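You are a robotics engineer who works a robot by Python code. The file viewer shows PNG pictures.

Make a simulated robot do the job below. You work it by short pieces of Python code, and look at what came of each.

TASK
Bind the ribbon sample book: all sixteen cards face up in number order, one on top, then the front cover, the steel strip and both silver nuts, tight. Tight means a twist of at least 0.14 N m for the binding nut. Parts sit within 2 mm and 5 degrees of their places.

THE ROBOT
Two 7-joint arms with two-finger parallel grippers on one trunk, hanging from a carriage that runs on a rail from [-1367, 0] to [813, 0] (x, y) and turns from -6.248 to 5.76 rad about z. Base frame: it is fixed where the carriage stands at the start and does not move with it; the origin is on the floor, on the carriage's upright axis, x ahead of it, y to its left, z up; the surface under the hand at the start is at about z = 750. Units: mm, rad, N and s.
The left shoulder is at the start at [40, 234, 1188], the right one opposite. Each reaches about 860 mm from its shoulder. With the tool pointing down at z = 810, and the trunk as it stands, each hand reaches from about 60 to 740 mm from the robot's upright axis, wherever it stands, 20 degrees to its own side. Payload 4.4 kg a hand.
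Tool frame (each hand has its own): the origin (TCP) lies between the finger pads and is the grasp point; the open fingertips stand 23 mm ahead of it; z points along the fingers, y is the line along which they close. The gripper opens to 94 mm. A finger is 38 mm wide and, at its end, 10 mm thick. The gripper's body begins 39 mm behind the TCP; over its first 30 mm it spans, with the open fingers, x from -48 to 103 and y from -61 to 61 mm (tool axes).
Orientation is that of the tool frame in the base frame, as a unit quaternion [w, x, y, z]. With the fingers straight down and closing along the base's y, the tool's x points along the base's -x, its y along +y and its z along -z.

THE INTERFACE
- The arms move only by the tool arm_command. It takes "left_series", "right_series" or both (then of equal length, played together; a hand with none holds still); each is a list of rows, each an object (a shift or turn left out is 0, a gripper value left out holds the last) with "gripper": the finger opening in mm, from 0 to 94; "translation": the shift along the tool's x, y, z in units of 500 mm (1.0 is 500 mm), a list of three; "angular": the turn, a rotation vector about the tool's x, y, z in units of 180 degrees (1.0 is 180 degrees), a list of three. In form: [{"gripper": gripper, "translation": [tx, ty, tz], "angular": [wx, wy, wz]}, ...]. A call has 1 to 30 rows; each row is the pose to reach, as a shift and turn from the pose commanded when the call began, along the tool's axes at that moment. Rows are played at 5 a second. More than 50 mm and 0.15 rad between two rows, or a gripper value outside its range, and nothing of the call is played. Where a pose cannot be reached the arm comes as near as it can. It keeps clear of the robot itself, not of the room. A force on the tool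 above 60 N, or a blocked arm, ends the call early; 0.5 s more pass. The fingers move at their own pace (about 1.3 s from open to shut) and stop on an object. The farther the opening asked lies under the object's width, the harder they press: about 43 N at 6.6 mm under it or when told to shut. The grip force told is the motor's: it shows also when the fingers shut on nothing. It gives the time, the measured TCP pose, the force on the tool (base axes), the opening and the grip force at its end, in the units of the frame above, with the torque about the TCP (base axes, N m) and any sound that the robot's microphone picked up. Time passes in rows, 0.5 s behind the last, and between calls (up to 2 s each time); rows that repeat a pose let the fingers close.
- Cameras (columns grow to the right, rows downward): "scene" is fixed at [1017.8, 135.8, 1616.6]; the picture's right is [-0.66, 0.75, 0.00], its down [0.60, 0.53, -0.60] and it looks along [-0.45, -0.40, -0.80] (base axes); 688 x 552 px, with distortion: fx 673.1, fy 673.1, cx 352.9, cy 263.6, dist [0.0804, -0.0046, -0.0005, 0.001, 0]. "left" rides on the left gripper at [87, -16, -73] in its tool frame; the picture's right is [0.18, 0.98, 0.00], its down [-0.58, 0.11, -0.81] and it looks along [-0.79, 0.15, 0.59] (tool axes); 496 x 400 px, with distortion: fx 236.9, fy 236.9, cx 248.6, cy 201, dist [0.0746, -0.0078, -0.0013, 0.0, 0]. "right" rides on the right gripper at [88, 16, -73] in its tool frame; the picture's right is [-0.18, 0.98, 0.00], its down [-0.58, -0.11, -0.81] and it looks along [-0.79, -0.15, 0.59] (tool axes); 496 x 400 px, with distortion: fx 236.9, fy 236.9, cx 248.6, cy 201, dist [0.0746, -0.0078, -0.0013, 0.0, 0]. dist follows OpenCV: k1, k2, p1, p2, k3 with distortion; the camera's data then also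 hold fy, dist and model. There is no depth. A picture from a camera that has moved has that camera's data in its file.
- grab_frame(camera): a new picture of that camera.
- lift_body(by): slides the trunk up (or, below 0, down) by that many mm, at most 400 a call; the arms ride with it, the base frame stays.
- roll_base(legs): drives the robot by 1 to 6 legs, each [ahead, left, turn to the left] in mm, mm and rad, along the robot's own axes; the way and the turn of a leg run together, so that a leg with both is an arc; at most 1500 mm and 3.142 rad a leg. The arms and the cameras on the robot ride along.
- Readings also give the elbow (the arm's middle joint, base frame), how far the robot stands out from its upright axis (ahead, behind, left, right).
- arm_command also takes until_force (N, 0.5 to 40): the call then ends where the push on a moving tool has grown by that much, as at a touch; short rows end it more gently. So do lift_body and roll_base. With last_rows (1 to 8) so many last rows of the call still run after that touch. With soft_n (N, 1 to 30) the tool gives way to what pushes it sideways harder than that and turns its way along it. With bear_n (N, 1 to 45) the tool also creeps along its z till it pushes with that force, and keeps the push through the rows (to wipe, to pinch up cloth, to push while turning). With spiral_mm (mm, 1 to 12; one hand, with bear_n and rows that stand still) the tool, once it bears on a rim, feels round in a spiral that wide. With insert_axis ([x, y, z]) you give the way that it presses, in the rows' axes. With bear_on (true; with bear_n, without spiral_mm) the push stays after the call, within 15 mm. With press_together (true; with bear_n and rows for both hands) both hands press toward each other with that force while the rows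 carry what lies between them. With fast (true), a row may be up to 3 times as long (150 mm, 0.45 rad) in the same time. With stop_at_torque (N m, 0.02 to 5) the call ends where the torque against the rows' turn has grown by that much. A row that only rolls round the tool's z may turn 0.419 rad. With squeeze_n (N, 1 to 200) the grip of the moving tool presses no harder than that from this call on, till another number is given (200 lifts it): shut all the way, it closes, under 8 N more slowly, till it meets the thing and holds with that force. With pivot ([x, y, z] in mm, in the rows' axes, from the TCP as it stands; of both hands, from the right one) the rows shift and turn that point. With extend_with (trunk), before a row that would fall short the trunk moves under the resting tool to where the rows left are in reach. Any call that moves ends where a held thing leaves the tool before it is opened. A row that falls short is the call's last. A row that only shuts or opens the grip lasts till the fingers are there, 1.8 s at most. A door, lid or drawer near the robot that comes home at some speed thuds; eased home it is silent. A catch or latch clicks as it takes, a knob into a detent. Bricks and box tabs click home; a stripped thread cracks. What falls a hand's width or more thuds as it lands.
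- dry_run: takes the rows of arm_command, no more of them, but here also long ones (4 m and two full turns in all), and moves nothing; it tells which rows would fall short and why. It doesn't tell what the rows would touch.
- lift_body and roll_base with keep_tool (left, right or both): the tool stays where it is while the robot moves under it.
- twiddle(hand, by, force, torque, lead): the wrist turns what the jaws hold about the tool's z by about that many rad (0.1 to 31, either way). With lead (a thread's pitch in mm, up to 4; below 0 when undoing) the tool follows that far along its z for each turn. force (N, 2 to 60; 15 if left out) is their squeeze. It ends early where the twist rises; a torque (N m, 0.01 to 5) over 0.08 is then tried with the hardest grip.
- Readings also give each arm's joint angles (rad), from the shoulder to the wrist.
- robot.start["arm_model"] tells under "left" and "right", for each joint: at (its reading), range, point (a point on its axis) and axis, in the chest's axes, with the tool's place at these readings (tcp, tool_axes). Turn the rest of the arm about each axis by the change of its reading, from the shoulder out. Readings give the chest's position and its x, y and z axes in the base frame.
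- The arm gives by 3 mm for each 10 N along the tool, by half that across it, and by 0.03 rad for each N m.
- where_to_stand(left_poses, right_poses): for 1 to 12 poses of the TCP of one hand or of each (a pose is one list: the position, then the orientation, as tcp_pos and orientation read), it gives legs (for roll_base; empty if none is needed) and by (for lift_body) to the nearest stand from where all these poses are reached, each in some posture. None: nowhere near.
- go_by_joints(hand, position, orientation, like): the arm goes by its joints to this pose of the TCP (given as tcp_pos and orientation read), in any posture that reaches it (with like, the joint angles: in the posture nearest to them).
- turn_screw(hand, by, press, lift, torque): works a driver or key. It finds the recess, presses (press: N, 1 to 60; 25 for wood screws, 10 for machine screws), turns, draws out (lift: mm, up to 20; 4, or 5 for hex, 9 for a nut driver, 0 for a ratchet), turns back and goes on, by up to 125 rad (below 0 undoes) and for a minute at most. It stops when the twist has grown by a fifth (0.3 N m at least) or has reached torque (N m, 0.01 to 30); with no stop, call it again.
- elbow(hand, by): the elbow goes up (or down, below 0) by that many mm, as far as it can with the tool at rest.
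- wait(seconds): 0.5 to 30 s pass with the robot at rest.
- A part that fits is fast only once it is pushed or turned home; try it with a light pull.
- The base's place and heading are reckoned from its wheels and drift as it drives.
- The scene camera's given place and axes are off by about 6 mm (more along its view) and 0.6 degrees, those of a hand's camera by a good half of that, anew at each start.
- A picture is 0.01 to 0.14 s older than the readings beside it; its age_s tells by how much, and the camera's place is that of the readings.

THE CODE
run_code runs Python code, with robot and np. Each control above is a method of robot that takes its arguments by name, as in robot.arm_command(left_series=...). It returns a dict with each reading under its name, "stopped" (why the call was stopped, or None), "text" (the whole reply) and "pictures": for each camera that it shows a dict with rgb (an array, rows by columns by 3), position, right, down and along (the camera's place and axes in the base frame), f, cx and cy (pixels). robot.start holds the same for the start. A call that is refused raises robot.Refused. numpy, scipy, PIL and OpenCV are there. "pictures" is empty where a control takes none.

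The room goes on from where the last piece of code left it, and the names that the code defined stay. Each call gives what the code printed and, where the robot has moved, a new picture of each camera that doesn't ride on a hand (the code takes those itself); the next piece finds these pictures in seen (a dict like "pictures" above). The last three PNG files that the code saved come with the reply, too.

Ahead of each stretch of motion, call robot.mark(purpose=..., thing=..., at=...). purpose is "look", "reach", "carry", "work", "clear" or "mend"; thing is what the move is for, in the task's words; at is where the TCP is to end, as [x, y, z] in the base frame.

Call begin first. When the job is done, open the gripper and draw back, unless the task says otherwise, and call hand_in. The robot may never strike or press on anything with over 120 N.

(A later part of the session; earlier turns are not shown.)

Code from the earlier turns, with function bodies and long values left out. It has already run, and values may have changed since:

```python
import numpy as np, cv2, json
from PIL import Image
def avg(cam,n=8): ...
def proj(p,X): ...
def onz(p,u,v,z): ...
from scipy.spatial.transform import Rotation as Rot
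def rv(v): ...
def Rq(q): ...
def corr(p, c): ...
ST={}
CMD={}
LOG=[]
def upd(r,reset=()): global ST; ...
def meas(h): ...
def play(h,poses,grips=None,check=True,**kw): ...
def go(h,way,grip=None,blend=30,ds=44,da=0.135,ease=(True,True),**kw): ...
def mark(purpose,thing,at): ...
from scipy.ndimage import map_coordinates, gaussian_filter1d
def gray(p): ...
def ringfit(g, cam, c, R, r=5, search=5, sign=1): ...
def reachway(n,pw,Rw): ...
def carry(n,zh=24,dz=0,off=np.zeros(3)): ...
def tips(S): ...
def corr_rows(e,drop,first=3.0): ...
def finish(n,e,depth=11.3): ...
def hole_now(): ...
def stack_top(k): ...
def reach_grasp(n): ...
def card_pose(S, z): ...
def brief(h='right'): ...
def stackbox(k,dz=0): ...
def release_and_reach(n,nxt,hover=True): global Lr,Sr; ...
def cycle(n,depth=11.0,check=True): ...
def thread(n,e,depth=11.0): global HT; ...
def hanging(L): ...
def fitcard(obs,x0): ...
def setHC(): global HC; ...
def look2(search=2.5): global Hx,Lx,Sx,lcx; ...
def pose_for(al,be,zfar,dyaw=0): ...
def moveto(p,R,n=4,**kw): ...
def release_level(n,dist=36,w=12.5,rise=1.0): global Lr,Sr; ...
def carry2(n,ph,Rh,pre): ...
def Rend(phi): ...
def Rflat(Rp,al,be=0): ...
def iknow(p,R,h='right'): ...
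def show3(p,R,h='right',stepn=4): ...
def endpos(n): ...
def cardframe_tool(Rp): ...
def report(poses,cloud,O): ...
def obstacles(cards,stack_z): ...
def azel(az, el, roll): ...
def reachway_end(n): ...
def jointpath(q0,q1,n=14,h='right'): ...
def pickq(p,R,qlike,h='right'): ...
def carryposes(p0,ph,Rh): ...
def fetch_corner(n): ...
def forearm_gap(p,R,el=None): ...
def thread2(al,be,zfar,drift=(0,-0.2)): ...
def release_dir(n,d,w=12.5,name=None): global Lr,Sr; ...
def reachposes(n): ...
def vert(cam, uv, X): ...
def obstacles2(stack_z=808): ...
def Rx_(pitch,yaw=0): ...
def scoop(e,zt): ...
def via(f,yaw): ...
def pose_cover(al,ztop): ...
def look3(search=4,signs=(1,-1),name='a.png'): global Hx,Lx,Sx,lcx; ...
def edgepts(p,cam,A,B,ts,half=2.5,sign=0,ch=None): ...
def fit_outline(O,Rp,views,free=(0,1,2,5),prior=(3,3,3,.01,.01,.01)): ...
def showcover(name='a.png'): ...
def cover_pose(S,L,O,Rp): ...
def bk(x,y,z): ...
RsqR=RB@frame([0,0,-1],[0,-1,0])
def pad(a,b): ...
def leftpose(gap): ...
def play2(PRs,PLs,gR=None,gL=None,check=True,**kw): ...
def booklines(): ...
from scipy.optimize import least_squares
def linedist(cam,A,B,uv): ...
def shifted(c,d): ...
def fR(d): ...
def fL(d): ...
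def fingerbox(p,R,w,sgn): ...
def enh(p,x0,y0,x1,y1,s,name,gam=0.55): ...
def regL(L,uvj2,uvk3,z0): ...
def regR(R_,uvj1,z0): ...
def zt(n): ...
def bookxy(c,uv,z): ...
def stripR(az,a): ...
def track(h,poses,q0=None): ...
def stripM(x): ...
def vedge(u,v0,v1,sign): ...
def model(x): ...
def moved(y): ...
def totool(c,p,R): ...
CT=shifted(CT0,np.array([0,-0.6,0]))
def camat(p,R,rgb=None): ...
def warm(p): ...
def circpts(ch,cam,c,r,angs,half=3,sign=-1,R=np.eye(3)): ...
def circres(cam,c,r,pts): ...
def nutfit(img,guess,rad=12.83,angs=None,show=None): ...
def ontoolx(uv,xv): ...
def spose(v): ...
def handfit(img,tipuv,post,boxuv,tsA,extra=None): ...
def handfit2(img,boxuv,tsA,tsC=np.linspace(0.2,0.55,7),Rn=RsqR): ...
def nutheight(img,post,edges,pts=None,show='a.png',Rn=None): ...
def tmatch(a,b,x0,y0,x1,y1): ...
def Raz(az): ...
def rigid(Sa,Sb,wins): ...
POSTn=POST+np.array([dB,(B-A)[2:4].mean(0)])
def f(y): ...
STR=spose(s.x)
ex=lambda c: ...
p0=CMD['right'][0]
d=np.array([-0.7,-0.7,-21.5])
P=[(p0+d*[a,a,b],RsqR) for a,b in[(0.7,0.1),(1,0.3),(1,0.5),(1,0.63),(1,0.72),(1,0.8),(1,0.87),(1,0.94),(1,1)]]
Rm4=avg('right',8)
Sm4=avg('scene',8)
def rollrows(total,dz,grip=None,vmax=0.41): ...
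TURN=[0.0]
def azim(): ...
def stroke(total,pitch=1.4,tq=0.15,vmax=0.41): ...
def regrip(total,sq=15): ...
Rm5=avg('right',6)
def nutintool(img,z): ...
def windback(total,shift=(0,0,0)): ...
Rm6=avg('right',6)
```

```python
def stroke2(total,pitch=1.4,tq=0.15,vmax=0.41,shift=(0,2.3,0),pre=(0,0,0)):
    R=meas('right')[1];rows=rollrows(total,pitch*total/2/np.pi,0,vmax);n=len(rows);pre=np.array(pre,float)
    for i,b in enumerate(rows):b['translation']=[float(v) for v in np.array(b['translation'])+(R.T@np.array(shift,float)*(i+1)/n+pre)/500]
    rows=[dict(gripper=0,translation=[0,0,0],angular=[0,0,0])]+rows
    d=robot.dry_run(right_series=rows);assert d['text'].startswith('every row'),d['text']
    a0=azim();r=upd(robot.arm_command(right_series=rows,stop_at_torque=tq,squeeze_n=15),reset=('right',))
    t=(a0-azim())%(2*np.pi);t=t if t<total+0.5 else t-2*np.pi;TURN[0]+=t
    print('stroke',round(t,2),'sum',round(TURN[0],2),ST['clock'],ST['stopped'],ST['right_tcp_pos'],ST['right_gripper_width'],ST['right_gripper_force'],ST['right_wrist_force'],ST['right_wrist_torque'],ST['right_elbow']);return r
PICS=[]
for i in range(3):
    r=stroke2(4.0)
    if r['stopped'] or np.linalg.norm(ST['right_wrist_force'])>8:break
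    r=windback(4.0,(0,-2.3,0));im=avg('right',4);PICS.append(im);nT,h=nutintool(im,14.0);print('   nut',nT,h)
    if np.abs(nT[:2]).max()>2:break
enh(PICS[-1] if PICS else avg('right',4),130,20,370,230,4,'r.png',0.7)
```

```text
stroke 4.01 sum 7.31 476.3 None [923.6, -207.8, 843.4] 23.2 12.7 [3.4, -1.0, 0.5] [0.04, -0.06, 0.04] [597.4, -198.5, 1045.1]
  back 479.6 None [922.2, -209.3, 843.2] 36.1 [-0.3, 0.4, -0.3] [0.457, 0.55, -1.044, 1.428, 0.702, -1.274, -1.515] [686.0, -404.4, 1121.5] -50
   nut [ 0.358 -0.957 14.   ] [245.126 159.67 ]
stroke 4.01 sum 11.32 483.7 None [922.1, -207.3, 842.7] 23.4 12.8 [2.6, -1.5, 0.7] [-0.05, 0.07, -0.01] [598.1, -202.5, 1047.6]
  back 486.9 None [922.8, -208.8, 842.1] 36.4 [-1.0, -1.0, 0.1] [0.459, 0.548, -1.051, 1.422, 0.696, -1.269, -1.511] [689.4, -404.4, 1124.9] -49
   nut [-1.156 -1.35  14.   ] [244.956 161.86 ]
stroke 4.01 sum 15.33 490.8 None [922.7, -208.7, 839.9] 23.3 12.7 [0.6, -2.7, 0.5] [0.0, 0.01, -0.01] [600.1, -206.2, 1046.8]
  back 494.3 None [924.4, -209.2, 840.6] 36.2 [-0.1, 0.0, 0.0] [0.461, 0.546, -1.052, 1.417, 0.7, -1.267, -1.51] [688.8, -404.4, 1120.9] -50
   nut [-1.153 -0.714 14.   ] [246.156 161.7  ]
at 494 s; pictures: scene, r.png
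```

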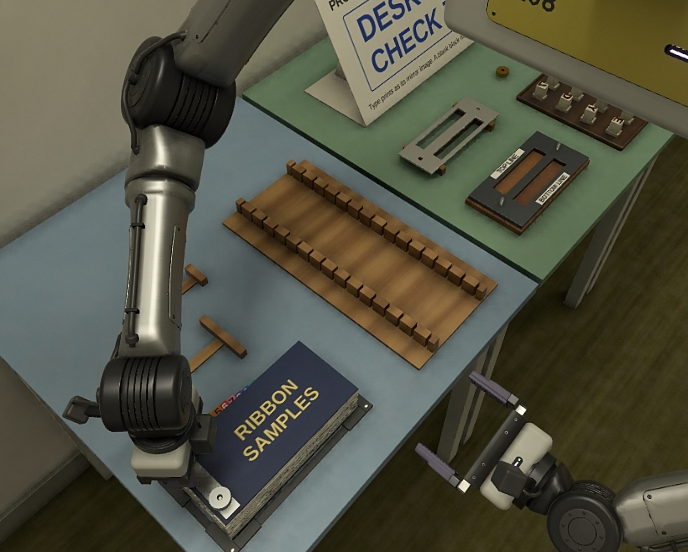

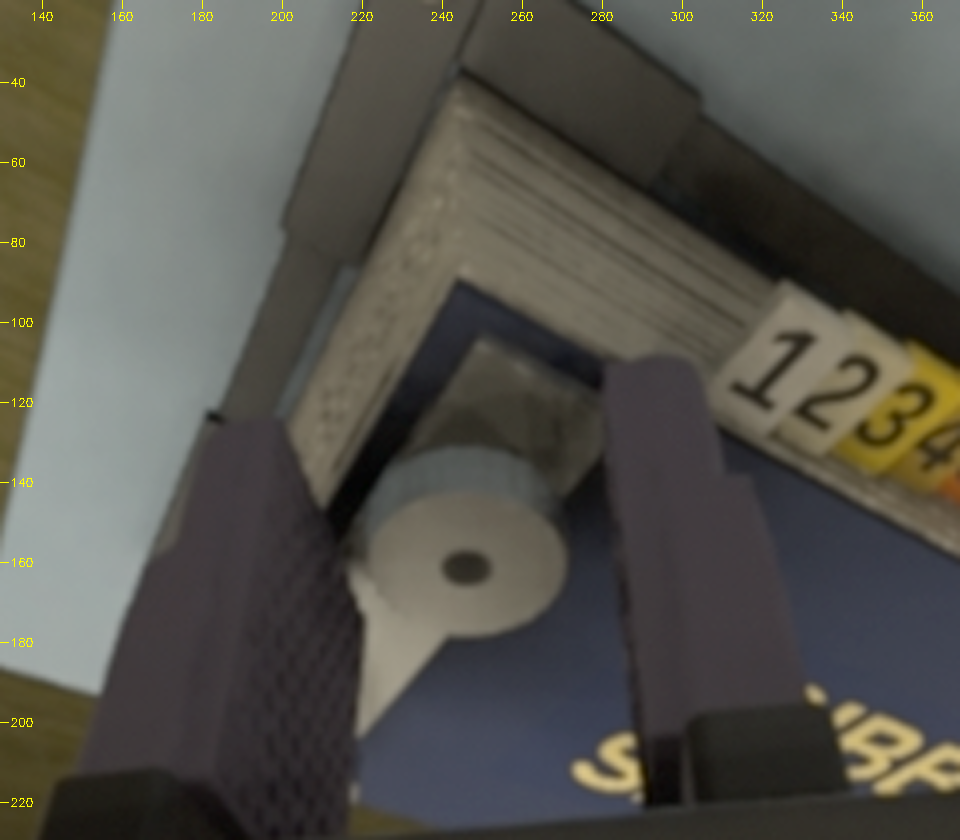

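```python
Rref=Raz(np.radians(-49.7))
def relheight(img,ref,c_ref,wins,axis):
    # camera shift from template motion of fixed features, then nut height on the post axis
    X=[];U=[]
    for (x0,y0,x1,y1),z in wins:
        d=tmatch(ref,img,x0,y0,x1,y1);u=np.array([(x0+x1-1)/2,(y0+y1-1)/2]);X.append(onz(c_ref,*u,z));U.append(u+d)
    h=nutintool(img,14.0)[1]
    def f(y):
        c=corr(shifted(c_ref,y[:3]),np.r_[0,0,0,y[3:6]])
        return np.r_[(proj(c,np.array(X))-U).ravel(),proj(c,np.r_[axis[:2],y[6]])[0]-h,y[3:6]/0.004*0.15]
    s=least_squares(f,np.r_[np.zeros(6),829],x_scale=[1,1,1,.01,.01,.01,1]);return s.x,np.abs(s.fun).max()
def absfit(img,pts,edges,Rn,p0,axis):
    h=nutintool(img,14.0)[1];y=np.r_[np.zeros(6),829.]
    for it in range(2):
        c0=camat(p0+y[:3],rv(y[3:6])@Rn);EL={k:edgepts(img,c0,STR[k[0]],STR[k[1]],ts,half=2.5,ch=gray(img)) for k,ts in edges.items()} if it else {}
        def f(y):
            c=camat(p0+y[:3],rv(y[3:6])@Rn);r=[0.35*(linedist(c,STR[k[0]],STR[k[1]],uv)) for k in EL for uv in EL[k]]
            for X,uv in pts:r+=list(proj(c,X)[0]-uv)
            return np.r_[r,proj(c,np.r_[axis[:2],y[6]])[0]-h,y[3:6]/0.006*0.4,y[:3]/1.5*0.4]
        s=least_squares(f,y,x_scale=[1,1,1,.01,.01,.01,1],loss='soft_l1',f_scale=0.5);y=s.x
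    print(y,s.fun.round(1));return camat(p0+y[:3],rv(y[3:6])@Rn),y[6]
AX=POSTn[0]+[0.3,0,0]
c6,z6=absfit(Rm6,[(STR['A'],(248.7,101.5))],{'AB':np.linspace(.15,.7,5),'DA':np.linspace(.88,.97,3)},Rref,np.array([924.3,-209,843.2]),AX)
wins=[((234,78,256,96),809.7),((318,98,345,122),806.7),((268,198,286,218),809.7),((292,32,312,52),755.3),((176,112,196,124),755.3),((310,188,350,216),809.7)]
for im in [Rm6]+PICS:print(relheight(im,Rm6,c6,wins[:4]+wins[5:],AX))
```

```text
[ -0.428  -0.521  -0.165   0.      0.      0.    828.787] [-0.2 -0.5 -0.2 -0.1 -0.1 -0.1 -0.2 -0.  -0.4  0.1  0.   0.   0.   0.  -0.1 -0.1 -0. ]
(array([ -0.047,  -0.029,  -0.002,  -0.   ,  -0.   ,  -0.   , 828.791]), np.float64(0.05248597392616716))
(array([ -0.574,  -0.784,  -0.495,  -0.004,  -0.003,  -0.006, 828.45 ]), np.float64(0.33259562335615556))
(array([ -0.112,   0.111,  -2.96 ,  -0.   ,   0.003,   0.   , 827.432]), np.float64(0.30640586028499683))
Traceback (most recent call last):
  File "code133", line 26, in <module>
    for im in [Rm6]+PICS:print(relheight(im,Rm6,c6,wins[:4]+wins[5:],AX))
                               ~~~~~~~~~^^^^^^^^^^^^^^^^^^^^^^^^^^^^^^^^
  File "code133", line 7, in relheight
    d=tmatch(ref,img,x0,y0,x1,y1);u=np.array([(x0+x1-1)/2,(y0+y1-1)/2]);X.append(onz(c_ref,*u,z));U.append(u+d)
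  File "code122", line 8, in tmatch
    W=np.eye(2,3,dtype=np.float32);_,W=cv2.findTransformECC(A,B,W,cv2.MOTION_TRANSLATION);return W[:,2]
                                       ~~~~~~~~~~~~~~~~~~~~^^^^^^^^^^^^^^^^^^^^^^^^^^^^^^
cv2.error: OpenCV(4.12.0) /io/opencv/modules/video/src/ecc.cpp:574: error: (-7:Iterations do not converge) NaN encountered. in function 'findTransformECC'
at 494 s; pictures: none, as the robot has not moved
```

```python
def tmatch(a,b,x0,y0,x1,y1,m=7):
    up=lambda I:cv2.resize(I.astype(np.float32),None,fx=10,fy=10,interpolation=cv2.INTER_CUBIC)
    A=up(gray(a)[y0-m:y1+m,x0-m:x1+m])[10*m:-10*m,10*m:-10*m];B=up(gray(b)[y0-m:y1+m,x0-m:x1+m])
    M=cv2.matchTemplate(B,A,cv2.TM_CCOEFF_NORMED);j,i=np.unravel_index(M.argmax(),M.shape);return np.array([i,j])/10-m
wins=[((234,78,256,96),809.7),((318,98,345,122),806.7),((292,32,312,52),755.3),((310,190,345,212),809.7),((243,96,262,110),812.7)]
for im in [Rm6]+PICS:print(relheight(im,Rm6,c6,wins,AX))
```

```text
(array([ -0.031,  -0.021,  -0.006,  -0.   ,  -0.   ,  -0.   , 828.789]), np.float64(0.0595159804802563))
(array([ -0.168,  -0.372,  -1.04 ,  -0.005,  -0.   ,  -0.   , 828.305]), np.float64(0.19755597384378093))
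(array([ -0.532,  -0.015,  -2.744,   0.001,  -0.001,   0.   , 827.611]), np.float64(0.33137972394419535))
(array([  0.491,   0.31 ,  -3.766,  -0.003,   0.003,   0.003, 826.911]), np.float64(0.17111066204262215))
at 494 s; pictures: none, as the robot has not moved
```

```python
for i in range(3):
    r=stroke2(4.0,pitch=0.6,shift=(0.6,1.8,0))
    if r['stopped'] or np.linalg.norm(ST['right_wrist_force'])>8:break
    r=windback(4.0,(-0.6,-1.8,0));im=avg('right',4);PICS.append(im);nT,h=nutintool(im,12.5);print('   nut',nT,h,relheight(im,Rm6,c6,wins,AX))
    if np.abs(nT[:2]).max()>2.2:break
enh(avg('right',4),130,20,370,230,4,'r.png',0.7)
```

```text
stroke 4.0 sum 19.33 498.3 None [923.5, -209.1, 839.0] 23.1 12.0 [-0.7, -1.1, 0.2] [0.03, -0.04, 0.01] [600.7, -202.3, 1049.2]
  back 501.5 None [922.7, -210.3, 841.0] 36.3 [0.2, -0.2, -0.3] [0.461, 0.55, -1.054, 1.421, 0.7, -1.269, -1.508] [690.6, -405.2, 1123.1] -50
   nut [ 0.528 -2.15  12.5  ] [242.723 161.826] (array([ -2.033,  -1.576,  -3.135,   0.001,  -0.009,   0.005, 826.543]), np.float64(0.4053090590787747))
stroke 4.0 sum 23.34 505.3 None [922.5, -208.3, 841.0] 23.5 12.0 [0.9, 1.1, 0.8] [0.06, 0.15, 0.0] [600.7, -205.8, 1043.5]
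  back 508.6 None [921.8, -209.4, 840.4] 36.6 [0.5, 0.4, 0.7] [0.463, 0.548, -1.059, 1.419, 0.702, -1.262, -1.51] [690.8, -405.8, 1120.0] -50
   nut [ 1.42  -1.275 12.5  ] [244.053 160.356] (array([ -1.631,  -0.364,  -3.598,   0.   ,  -0.006,  -0.002, 826.047]), np.float64(0.2665845563944913))
stroke 3.08 sum 26.42 512.3 stopped in row 11 (right hand): the torque grew by the amount asked; the commanded pose is now the measured one [923.8, -208.1, 840.7] 23.6 13.1 [1.1, 0.5, 0.8] [-0.05, -0.02, 0.02] [607.1, -270.7, 1049.6]
at 512 s; pictures: scene, r.png
```

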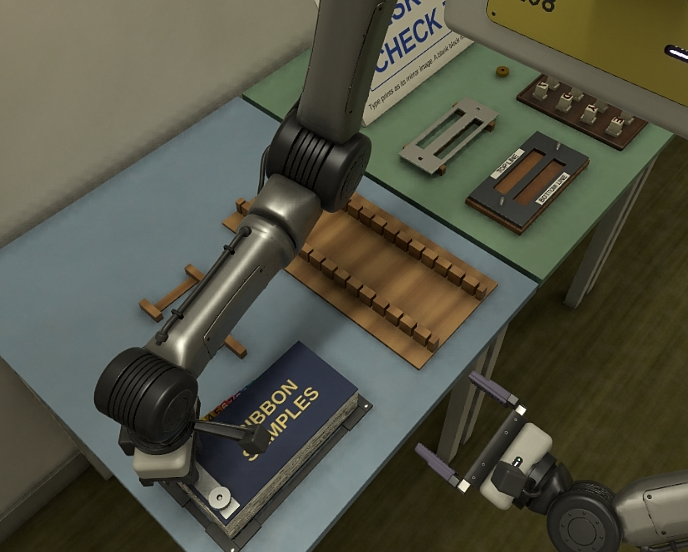

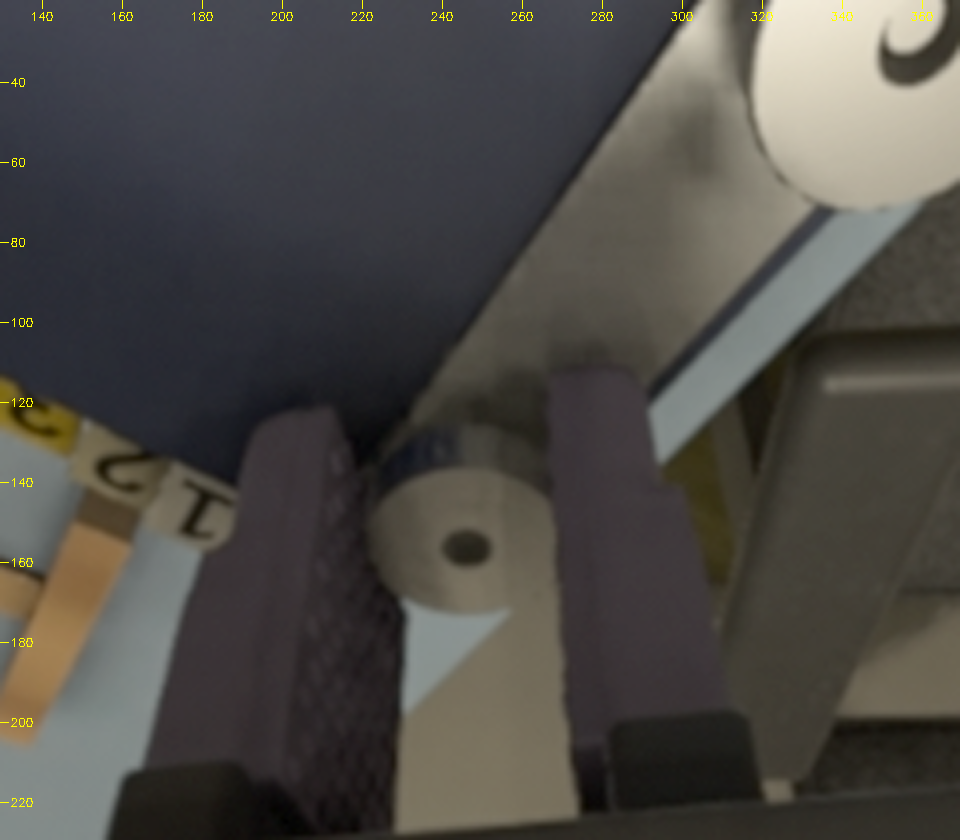

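```python
CMD['right']=meas('right');p0,R0=CMD['right']
mark('work','silver nut',p0)
r=play('right',[(p0,R0)],[0],check=False,squeeze_n=40);brief()
P=[(p0,R0@rv([0,0,0.016*i])) for i in range(1,31)]
r=play('right',P,check=False,stop_at_torque=0.22);brief()
print('turned',Rot.from_matrix(R0.T@meas('right')[1]).as_rotvec())
```

```text
t=512.9 stop=None p=[ 923.9 -208.1  840.7] err=[0.1 0.  0. ] w=23.1 gf=40.5 F=[0.5, -0.4, 0.3] T=[-0.02, 0.03, -0.03] el=[605.0, -272.8, 1050.8] 
t=515.4 stop=stopped in row 7 (right hand): the torque grew by the amount asked; the commanded pose is now the measured one p=[ 923.7 -208.   840.7] err=[0. 0. 0.] w=23.1 gf=40.1 F=[1.0, -0.8, 0.0] T=[-0.03, -0.06, 0.07] el=[602.7, -268.0, 1048.8] {'stopped in row 7 (right hand)': 'the torque grew by the amount asked; the commanded pose is now the measured one'}
turned [ 0.    -0.004  0.064]
at 515 s; pictures: scene
```

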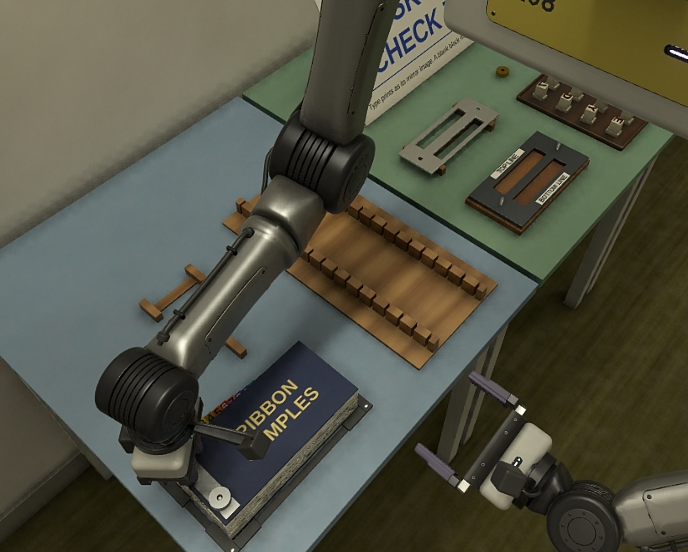

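```python
p0,R0=CMD['right'];Rm0=meas('right')[1]
r=play('right',[(p0,R0@rv([0,0,a])) for a in(0.006,0.012,0.018,0.024,0.028,0.028)],check=False,stop_at_torque=0.28);brief()
print('turned',Rot.from_matrix(Rm0.T@meas('right')[1]).as_rotvec(),ST['right_joint angles'])
```

```text
t=517.5 stop=None p=[ 923.6 -208.   840.7] err=[-0.1  0.   0. ] w=23.1 gf=40.1 F=[0.0, -0.1, 0.0] T=[0.0, 0.01, 0.23] el=[605.7, -266.8, 1051.1] 
turned [0.001 0.002 0.024] [0.131, 0.103, -0.202, 1.415, 0.122, -1.524, 1.084]
at 518 s; pictures: scene
```

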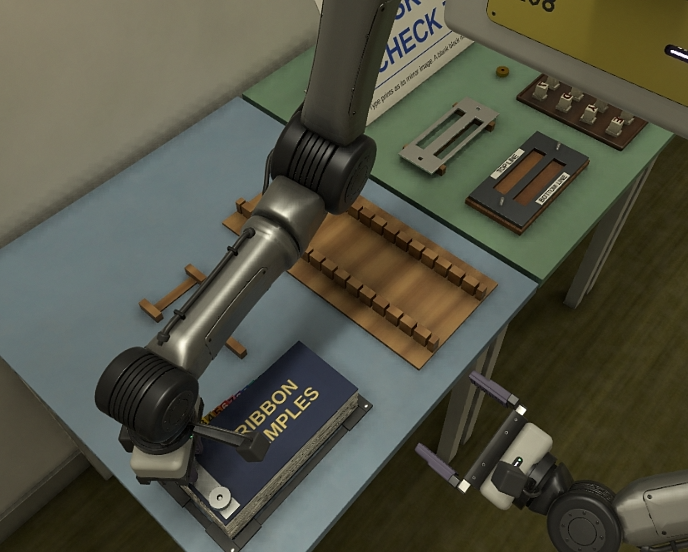

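```python
p0,R0=CMD['right']
mark('clear','silver nut',p0+[0,0,16])
r=play('right',[(p0,R0)],[38],check=False)
t1=p0+[0.9,64.8,0]
mark('reach','silver nut',np.r_[925.3,-144.9,840])
r=go('right',[(p0+[0,0,19],R0),(t1+[0,0,19],R0),(t1,R0)],blend=9,ds=22);brief()
Rf1=avg('right',6);nT,h=nutintool(Rf1,14.5);print(nT,h)
enh(Rf1,130,20,370,230,4,'r.png',0.7)
```

```text
t=520.4 stop=None p=[ 924.2 -142.7  840.1] err=[-0.4  0.5 -0.6] w=38.1 gf=0.1 F=[0.3, -0.2, -0.4] T=[-0.01, -0.03, 0.0] el=[611.4, -227.6, 1049.0] 
[ 0.635 -1.434 14.5  ] [244.127 158.708]
at 520 s; pictures: scene, r.png
```

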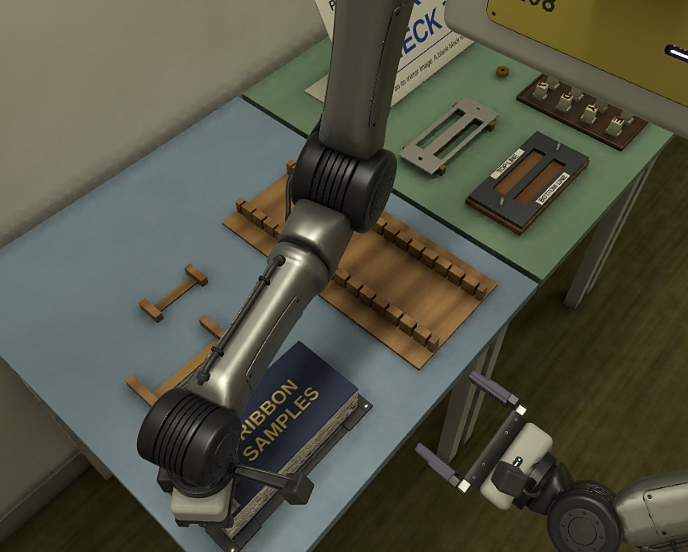

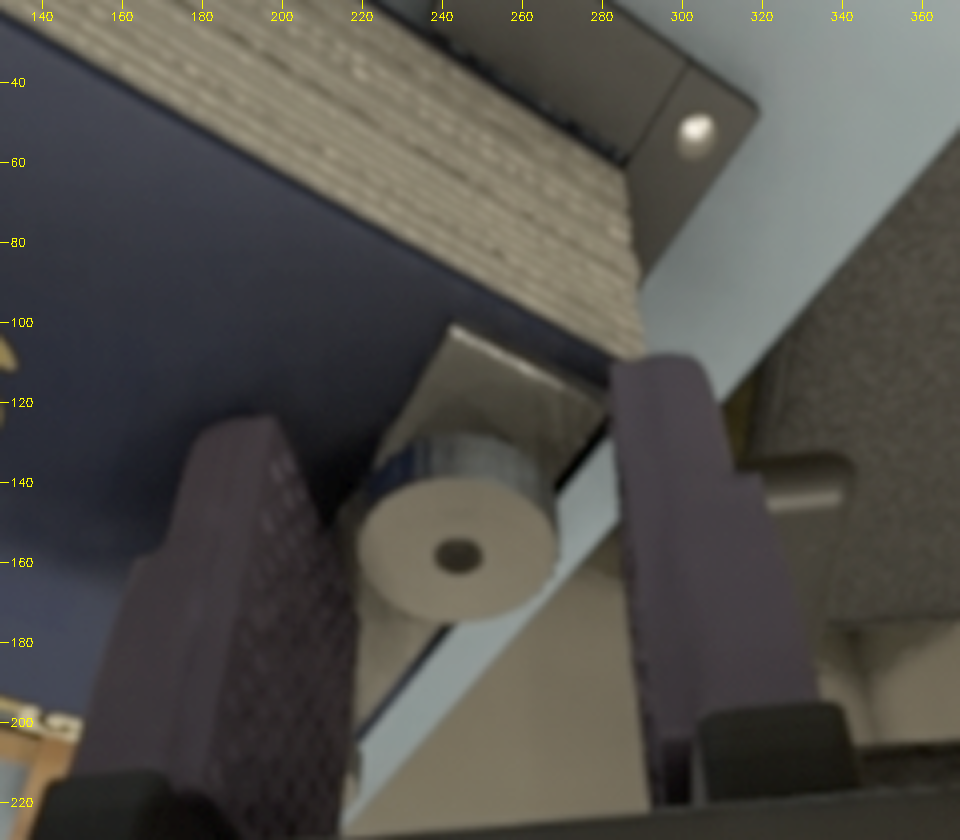

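```python
p0,R0=CMD['right'];p1=p0+R0@[0.3,-1.3,0]
mark('work','silver nut',np.r_[925.3,-144.9,840])
r=play('right',[(p1,R0),(p1,R0)],[38,0],check=False,squeeze_n=40);brief();Rm0=meas('right')[1]
r=play('right',[(p1,R0@rv([0,0,a])) for a in(0.006,0.012,0.018,0.024,0.03,0.03)],check=False,stop_at_torque=0.33);brief()
print('turned',Rot.from_matrix(Rm0.T@meas('right')[1]).as_rotvec())
```

```text
t=521.3 stop=None p=[ 923.  -145.2  840.5] err=[-0.397 -1.423 -0.201] w=23.4 gf=43.0 F=[0.7, 0.9, 0.5] T=[0.04, -0.03, 0.01] el=[610.4, -227.2, 1050.5] 
t=522.6 stop=None p=[ 923.1 -145.4  840.5] err=[-0.297 -1.623 -0.201] w=23.5 gf=42.9 F=[0.0, 0.5, 0.2] T=[0.0, 0.0, 0.08] el=[611.1, -228.4, 1050.6] 
turned [-0.001 -0.002  0.027]
at 523 s; pictures: scene
```

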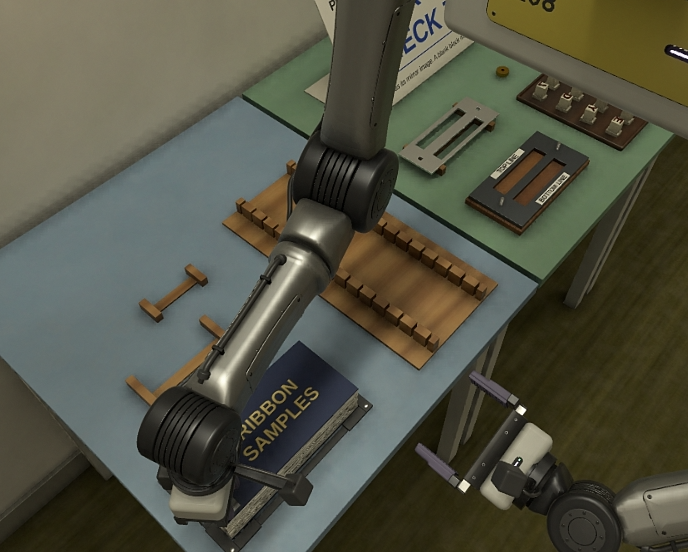

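```python
p0,R0=CMD['right'];Rm0=meas('right')[1]
r=play('right',[(p0,R0@rv([0,0,0.014*i])) for i in range(1,31)],check=False,stop_at_torque=0.16);brief()
print('turned',Rot.from_matrix(Rm0.T@meas('right')[1]).as_rotvec())
```

```text
t=528.0 stop=stopped in row 19 (right hand): the torque grew by the amount asked; the commanded pose is now the measured one p=[ 922.6 -144.7  840.4] err=[0. 0. 0.] w=23.0 gf=43.4 F=[0.8, -0.2, 1.2] T=[0.01, 0.01, -0.08] el=[607.4, -211.1, 1044.3] {'stopped in row 19 (right hand)': 'the torque grew by the amount asked; the commanded pose is now the measured one'}
turned [-0.    -0.002  0.249]
at 528 s; pictures: scene
```

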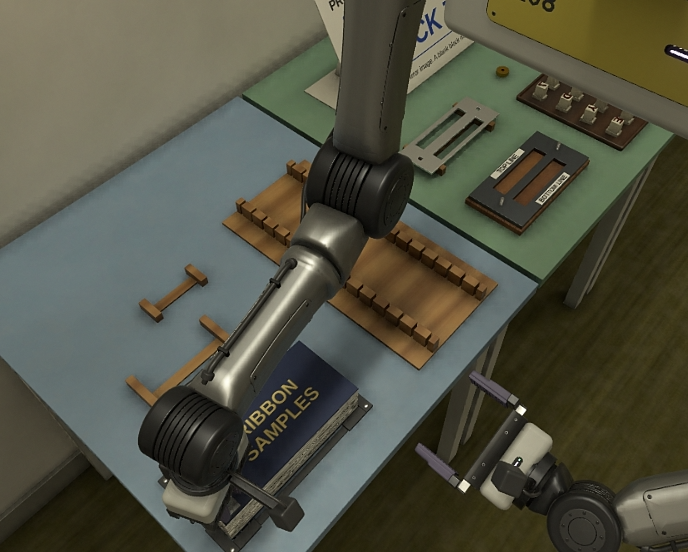

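```python
p0,R0=CMD['right'];Rm0=meas('right')[1]
r=play('right',[(p0,R0@rv([0,0,a])) for a in(0.012,0.024,0.036,0.048,0.06,0.07,0.07)],check=False,stop_at_torque=0.45);brief()
print('turned',Rot.from_matrix(Rm0.T@meas('right')[1]).as_rotvec())
```

```text
t=530.2 stop=stopped in row 5 (right hand): the torque grew by the amount asked; the commanded pose is now the measured one p=[ 922.6 -144.7  840.4] err=[0. 0. 0.] w=23.1 gf=42.5 F=[-0.2, -1.2, 0.5] T=[-0.01, 0.02, 0.05] el=[608.0, -204.2, 1044.7] {'stopped in row 5 (right hand)': 'the torque grew by the amount asked; the commanded pose is now the measured one'}
turned [ 0.    -0.     0.029]
at 530 s; pictures: scene
```

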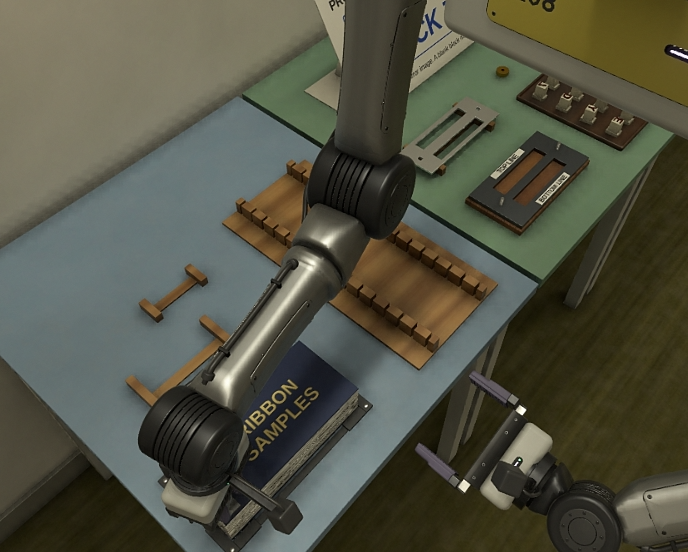

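```python
def hop(dxy,at):
    p0,R0=CMD['right'];mark('clear','silver nut',p0+[0,0,16])
    play('right',[(p0,R0)],[38],check=False)
    t1=p0+[dxy[0],dxy[1],0];mark('reach','silver nut',at)
    go('right',[(p0+[0,0,19],R0),(t1+[0,0,19],R0),(t1,R0)],blend=9,ds=22);brief()
    im=avg('right',6);nT,h=nutintool(im,14.5);print('nut',nT,h);return im,nT
def tryturn(nT,at,tq=0.23,w=0.012):
    p0,R0=CMD['right'];p1=p0+R0@[0.5*nT[0],nT[1],0];mark('work','silver nut',at)
    play('right',[(p1,R0),(p1,R0)],[38,0],check=False,squeeze_n=40);brief();Rm0=meas('right')[1]
    play('right',[(p1,R0@rv([0,0,w*i])) for i in range(1,31)],check=False,stop_at_torque=tq);brief()
    print('turned',Rot.from_matrix(Rm0.T@meas('right')[1]).as_rotvec())
im,nT=hop((-0.9,-64),np.r_[924.3,-209,840])
enh(im,130,20,370,230,4,'r.png',0.7)
assert np.abs(nT[:2]).max()<3.5
tryturn(nT,np.r_[924.3,-209,840])
```

```text
t=532.6 stop=None p=[ 923.1 -207.7  838.2] err=[ 1.4  1.  -2.2] w=37.9 gf=0.1 F=[-0.3, -0.2, -0.2] T=[0.01, 0.0, -0.02] el=[601.7, -241.0, 1046.4] 
nut [-0.432 -0.679 14.5  ] [245.967 160.008]
t=533.5 stop=None p=[ 921.2 -208.   839.7] err=[ 0.054  1.149 -0.702] w=23.9 gf=42.9 F=[0.7, 0.8, -0.8] T=[-0.03, -0.01, 0.0] el=[597.4, -237.0, 1043.8] 
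t=539.7 stop=stopped in row 21 (right hand): the torque grew by the amount asked; the commanded pose is now the measured one p=[ 920.9 -207.8  840.1] err=[0. 0. 0.] w=22.8 gf=43.2 F=[2.1, 2.0, -1.0] T=[-0.01, 0.02, 0.04] el=[596.8, -223.2, 1047.2] {'stopped in row 21 (right hand)': 'the torque grew by the amount asked; the commanded pose is now the measured one'}
turned [-0.002 -0.001  0.233]
at 540 s; pictures: scene, r.png
```

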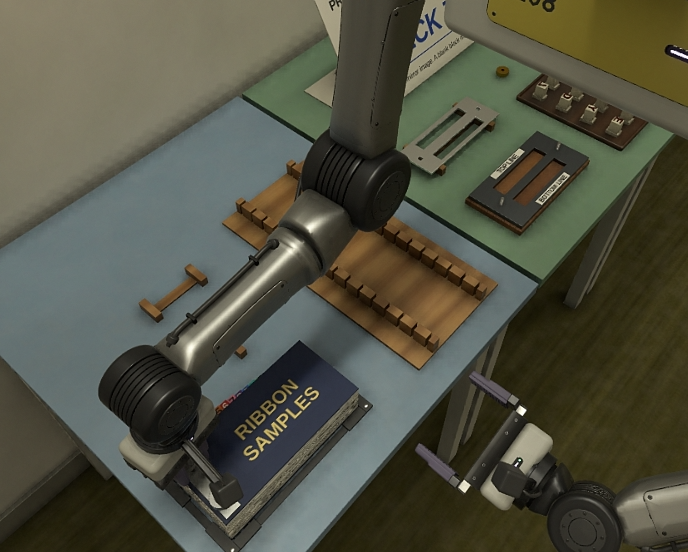

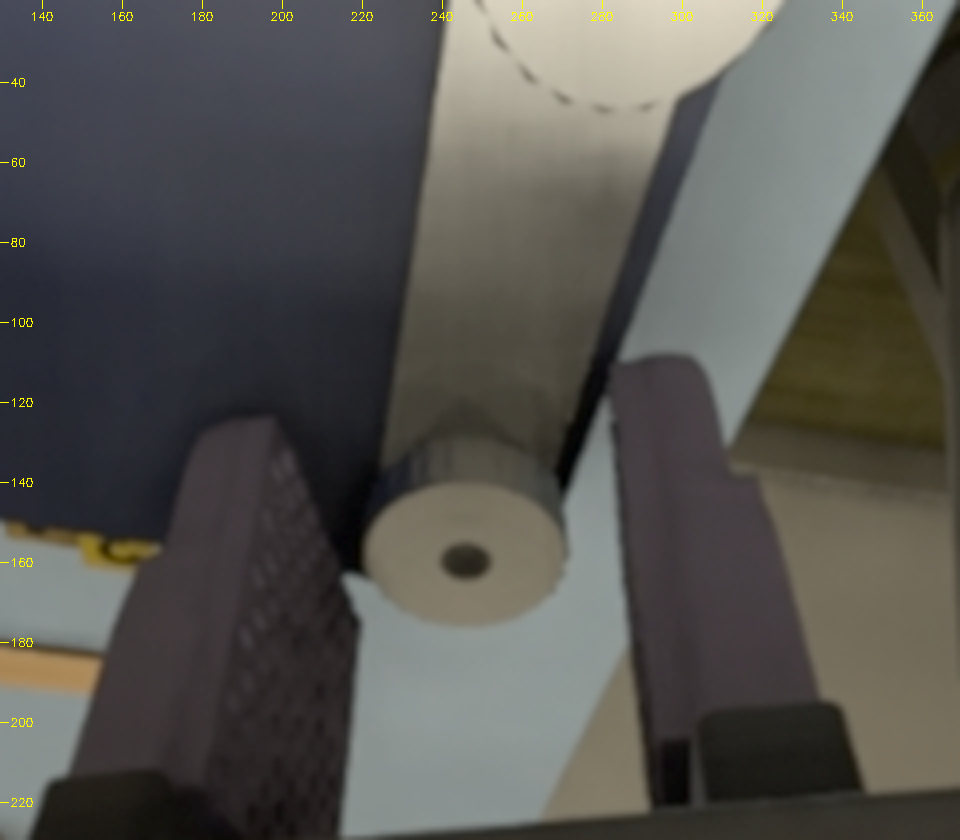

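```python
imB=im;Rg=avg('right',16)
enh(imB,225,0,345,70,11,'a.png',1.0);enh(Rm5,125,0,245,70,11,'b.png',1.0);enh(Rg,130,0,370,230,5,'c.png',0.8)
print(np.degrees(azim()),[ (l['clock'],round(np.degrees(np.arctan2(Rq(l['right_orientation'])[1,0],Rq(l['right_orientation'])[0,0])),1),l['right_gripper_width'],l['right_wrist_torque'][2]) for l in LOG[-36:]])
```

```text
98.02602615677571 [(449.4, np.float64(71.3), 23.6, 0.04), (450.4, np.float64(70.4), 23.6, -0.13), (451.3, np.float64(70.4), 23.6, 0.0), (453.4, np.float64(69.6), 23.6, 0.25), (454.2, np.float64(68.8), 35.7, -0.02), (458.1, np.float64(172.7), 35.7, 0.03), (459.3, np.float64(172.3), 35.7, 0.0), (460.7, np.float64(172.3), 23.5, -0.01), (464.3, np.float64(-90.1), 23.4, -0.02), (466.6, np.float64(-90.2), 23.4, -0.02), (468.9, np.float64(80.8), 23.5, -0.02), (472.3, np.float64(-49.6), 36.4, 0.02), (476.3, np.float64(80.6), 23.2, 0.04), (479.6, np.float64(-49.5), 36.1, 0.02), (483.7, np.float64(80.8), 23.4, -0.01), (486.9, np.float64(-49.4), 36.4, -0.02), (490.8, np.float64(80.6), 23.3, -0.01), (494.3, np.float64(-49.9), 36.2, 0.02), (498.3, np.float64(80.8), 23.1, 0.01), (501.5, np.float64(-49.8), 36.3, 0.01), (505.3, np.float64(80.9), 23.5, 0.0), (508.6, np.float64(-49.5), 36.6, 0.03), (512.3, np.float64(133.8), 23.6, 0.02), (512.9, np.float64(134.3), 23.1, -0.03), (515.4, np.float64(130.2), 23.1, 0.07), (517.5, np.float64(128.8), 23.1, 0.23), (518.5, np.float64(128.8), 38.1, -0.03), (520.4, np.float64(128.8), 38.1, 0.0), (521.3, np.float64(128.8), 23.4, 0.01), (522.6, np.float64(127.3), 23.5, 0.08), (528.0, np.float64(113.0), 23.0, -0.08), (530.2, np.float64(111.3), 23.1, 0.05), (530.8, np.float64(111.3), 37.9, 0.0), (532.6, np.float64(111.3), 37.9, -0.02), (533.5, np.float64(111.3), 23.9, 0.0), (539.7, np.float64(98.0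), 22.8, 0.04)]
at 540 s; pictures: a.png, b.png, c.png
```

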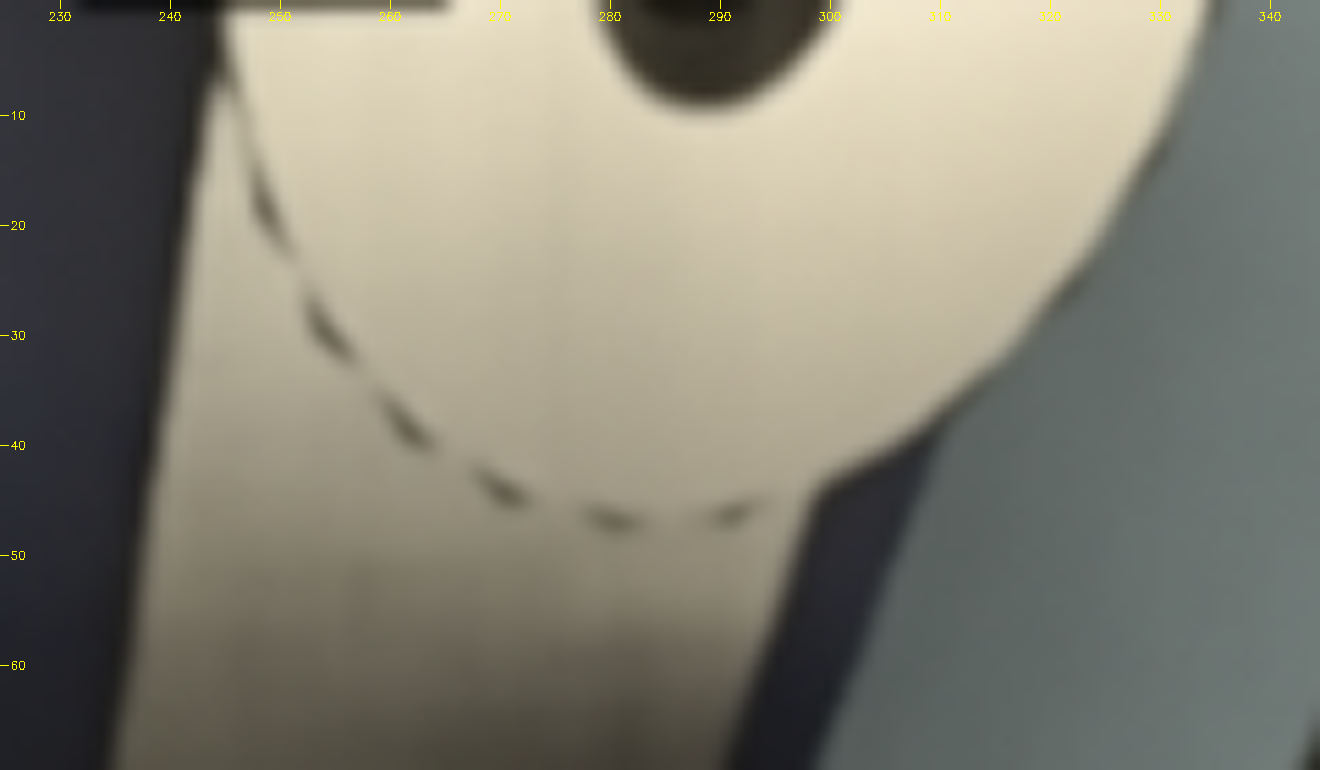

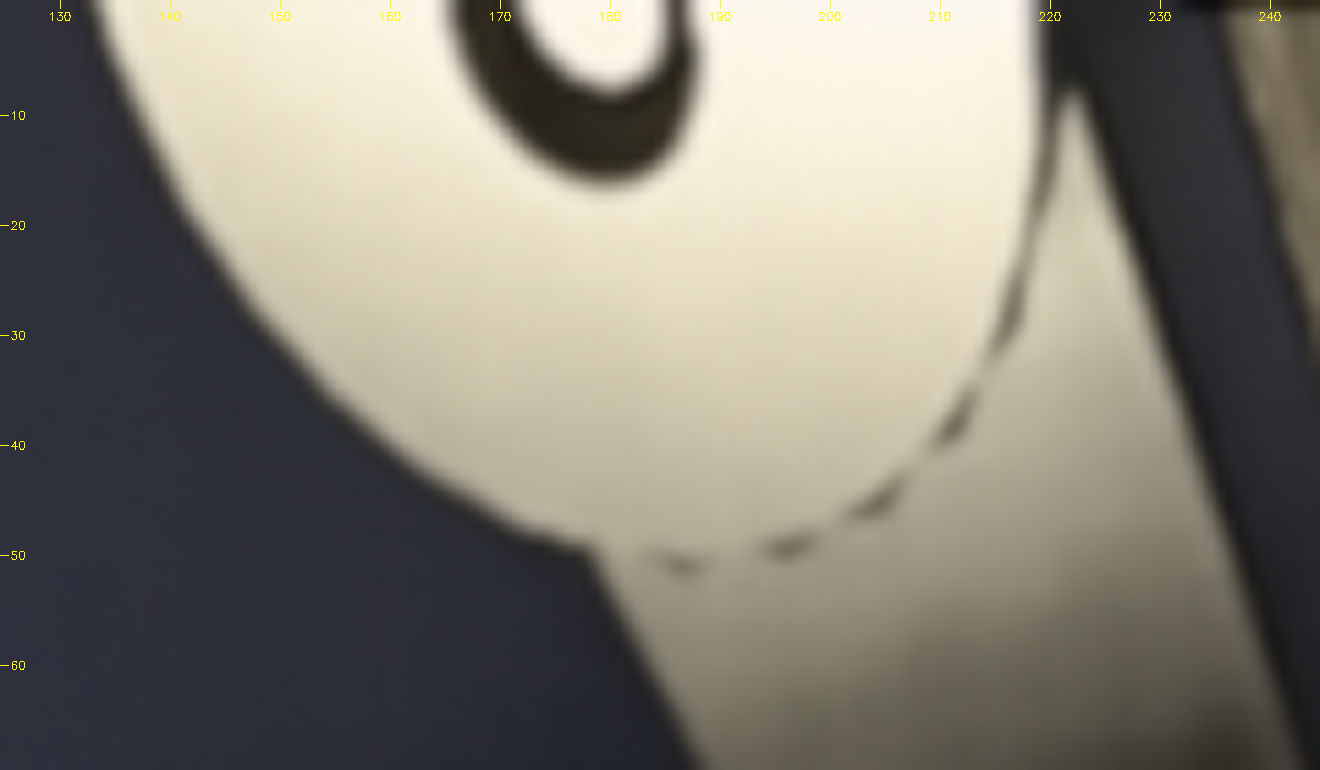

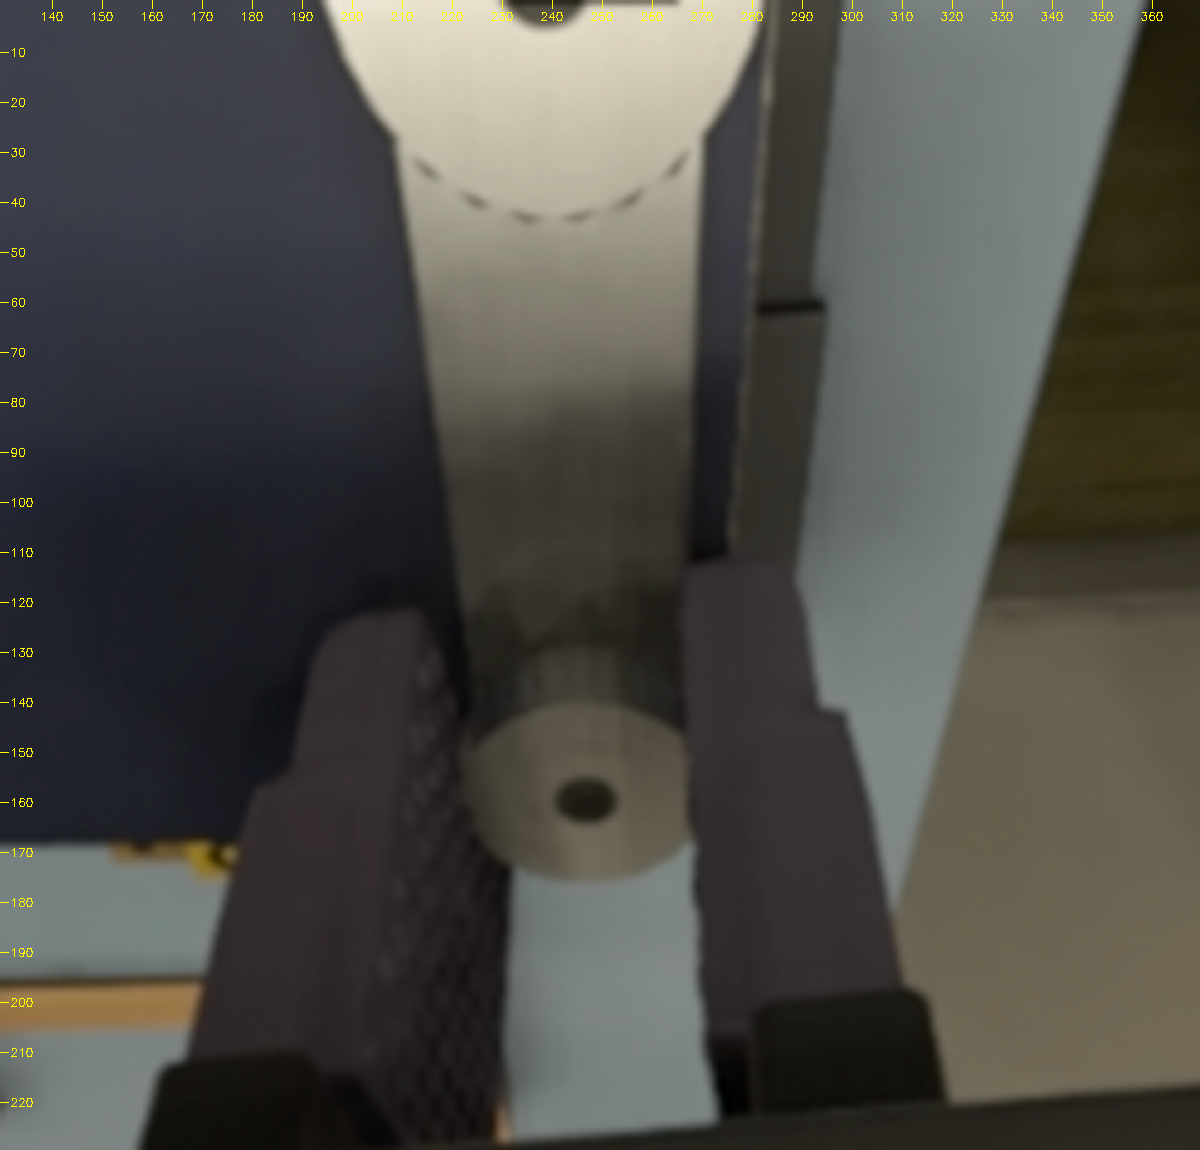

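```python
def knurl(img,azdeg,guess_uv,name,zt_=825.3):
    R=Raz(np.radians(azdeg));c=camat(np.array([924.3,-209,840.]),R,img['rgb'])
    n=onz(c,*guess_uv,zt_);g=gray(img)
    # rim: fit circle to the outline where there is contrast
    for it in range(3):
        angs=[a for a in np.radians(np.arange(0,360,4)) if 5<proj(c,n+12.6*np.array([np.cos(a),np.sin(a),0]))[0][1] and abs(np.cos(a))>0.80]
        pts=circpts(g,c,n,12.7,angs,half=3)
        s=least_squares(lambda v:np.r_[circres(c,np.r_[v[:2],zt_],v[2],pts)],np.r_[n[:2],12.7],loss='soft_l1',f_scale=0.3);n=np.r_[s.x[:2],zt_];rad=s.x[2]
    A=np.radians(np.arange(200,340,0.25));rr=np.arange(rad-1.0,rad+1.01,0.05)
    P=n+np.stack([np.cos(A)[None]*rr[:,None],np.sin(A)[None]*rr[:,None],0*A[None]*rr[:,None]],-1);uv=proj(c,P.reshape(-1,3));I=map_coordinates(g,[uv[:,1],uv[:,0]],order=3).reshape(P.shape[:2])
    dark=(0.5*(I[0]+I[-1])-I.min(0));from scipy.signal import find_peaks;from scipy.ndimage import gaussian_filter1d as gf
    pk=find_peaks(gf(dark,4),prominence=5)[0]
    # strip direction from its edges
    E=[]
    for sx in(-11,11):
        e=edgepts(img,c,n*[1,1,0]+[sx-0.5,-20,812.7],n*[1,1,0]+[sx-0.5,-45,812.7],np.linspace(0,1,12),half=5,ch=g);X=np.array([onz(c,*uv_,812.7) for uv_ in e]);E.append(np.degrees(np.polyfit(X[:,1],X[:,0],1)[0]))
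    print(name,'centre',n.round(1),'r',round(rad,2),'peaks',np.degrees(A[pk]).round(1),'strip lean',np.round(E,2))
    return cv2.resize(np.clip(I,0,255).astype(np.uint8),None,fx=2,fy=3)
ims=[knurl(Rm5,80.8,(176,1),'before'),knurl(imB,111.3,(290,-5),'after a'),knurl(Rg,98,(238,-9),'after b')]
Image.fromarray(np.vstack(ims)).save('a.png')
```

```text
before centre [ 926.1 -144.1  825.3] r 12.23 peaks [250.5 266.5 281.5 296.5 312.2 333.5] strip lean [1.14 0.57]
after a centre [ 925.  -144.   825.3] r 12.82 peaks [215.  229.8 244.8 259.2 274.5 290.2 314.8 336. ] strip lean [ 1.19 -2.  ]
after b centre [ 925.  -144.2  825.3] r 12.92 peaks [230.8 245.7 260.2 275.5 291.2 306. ] strip lean [1.14 0.22]
at 540 s; pictures: a.png
```

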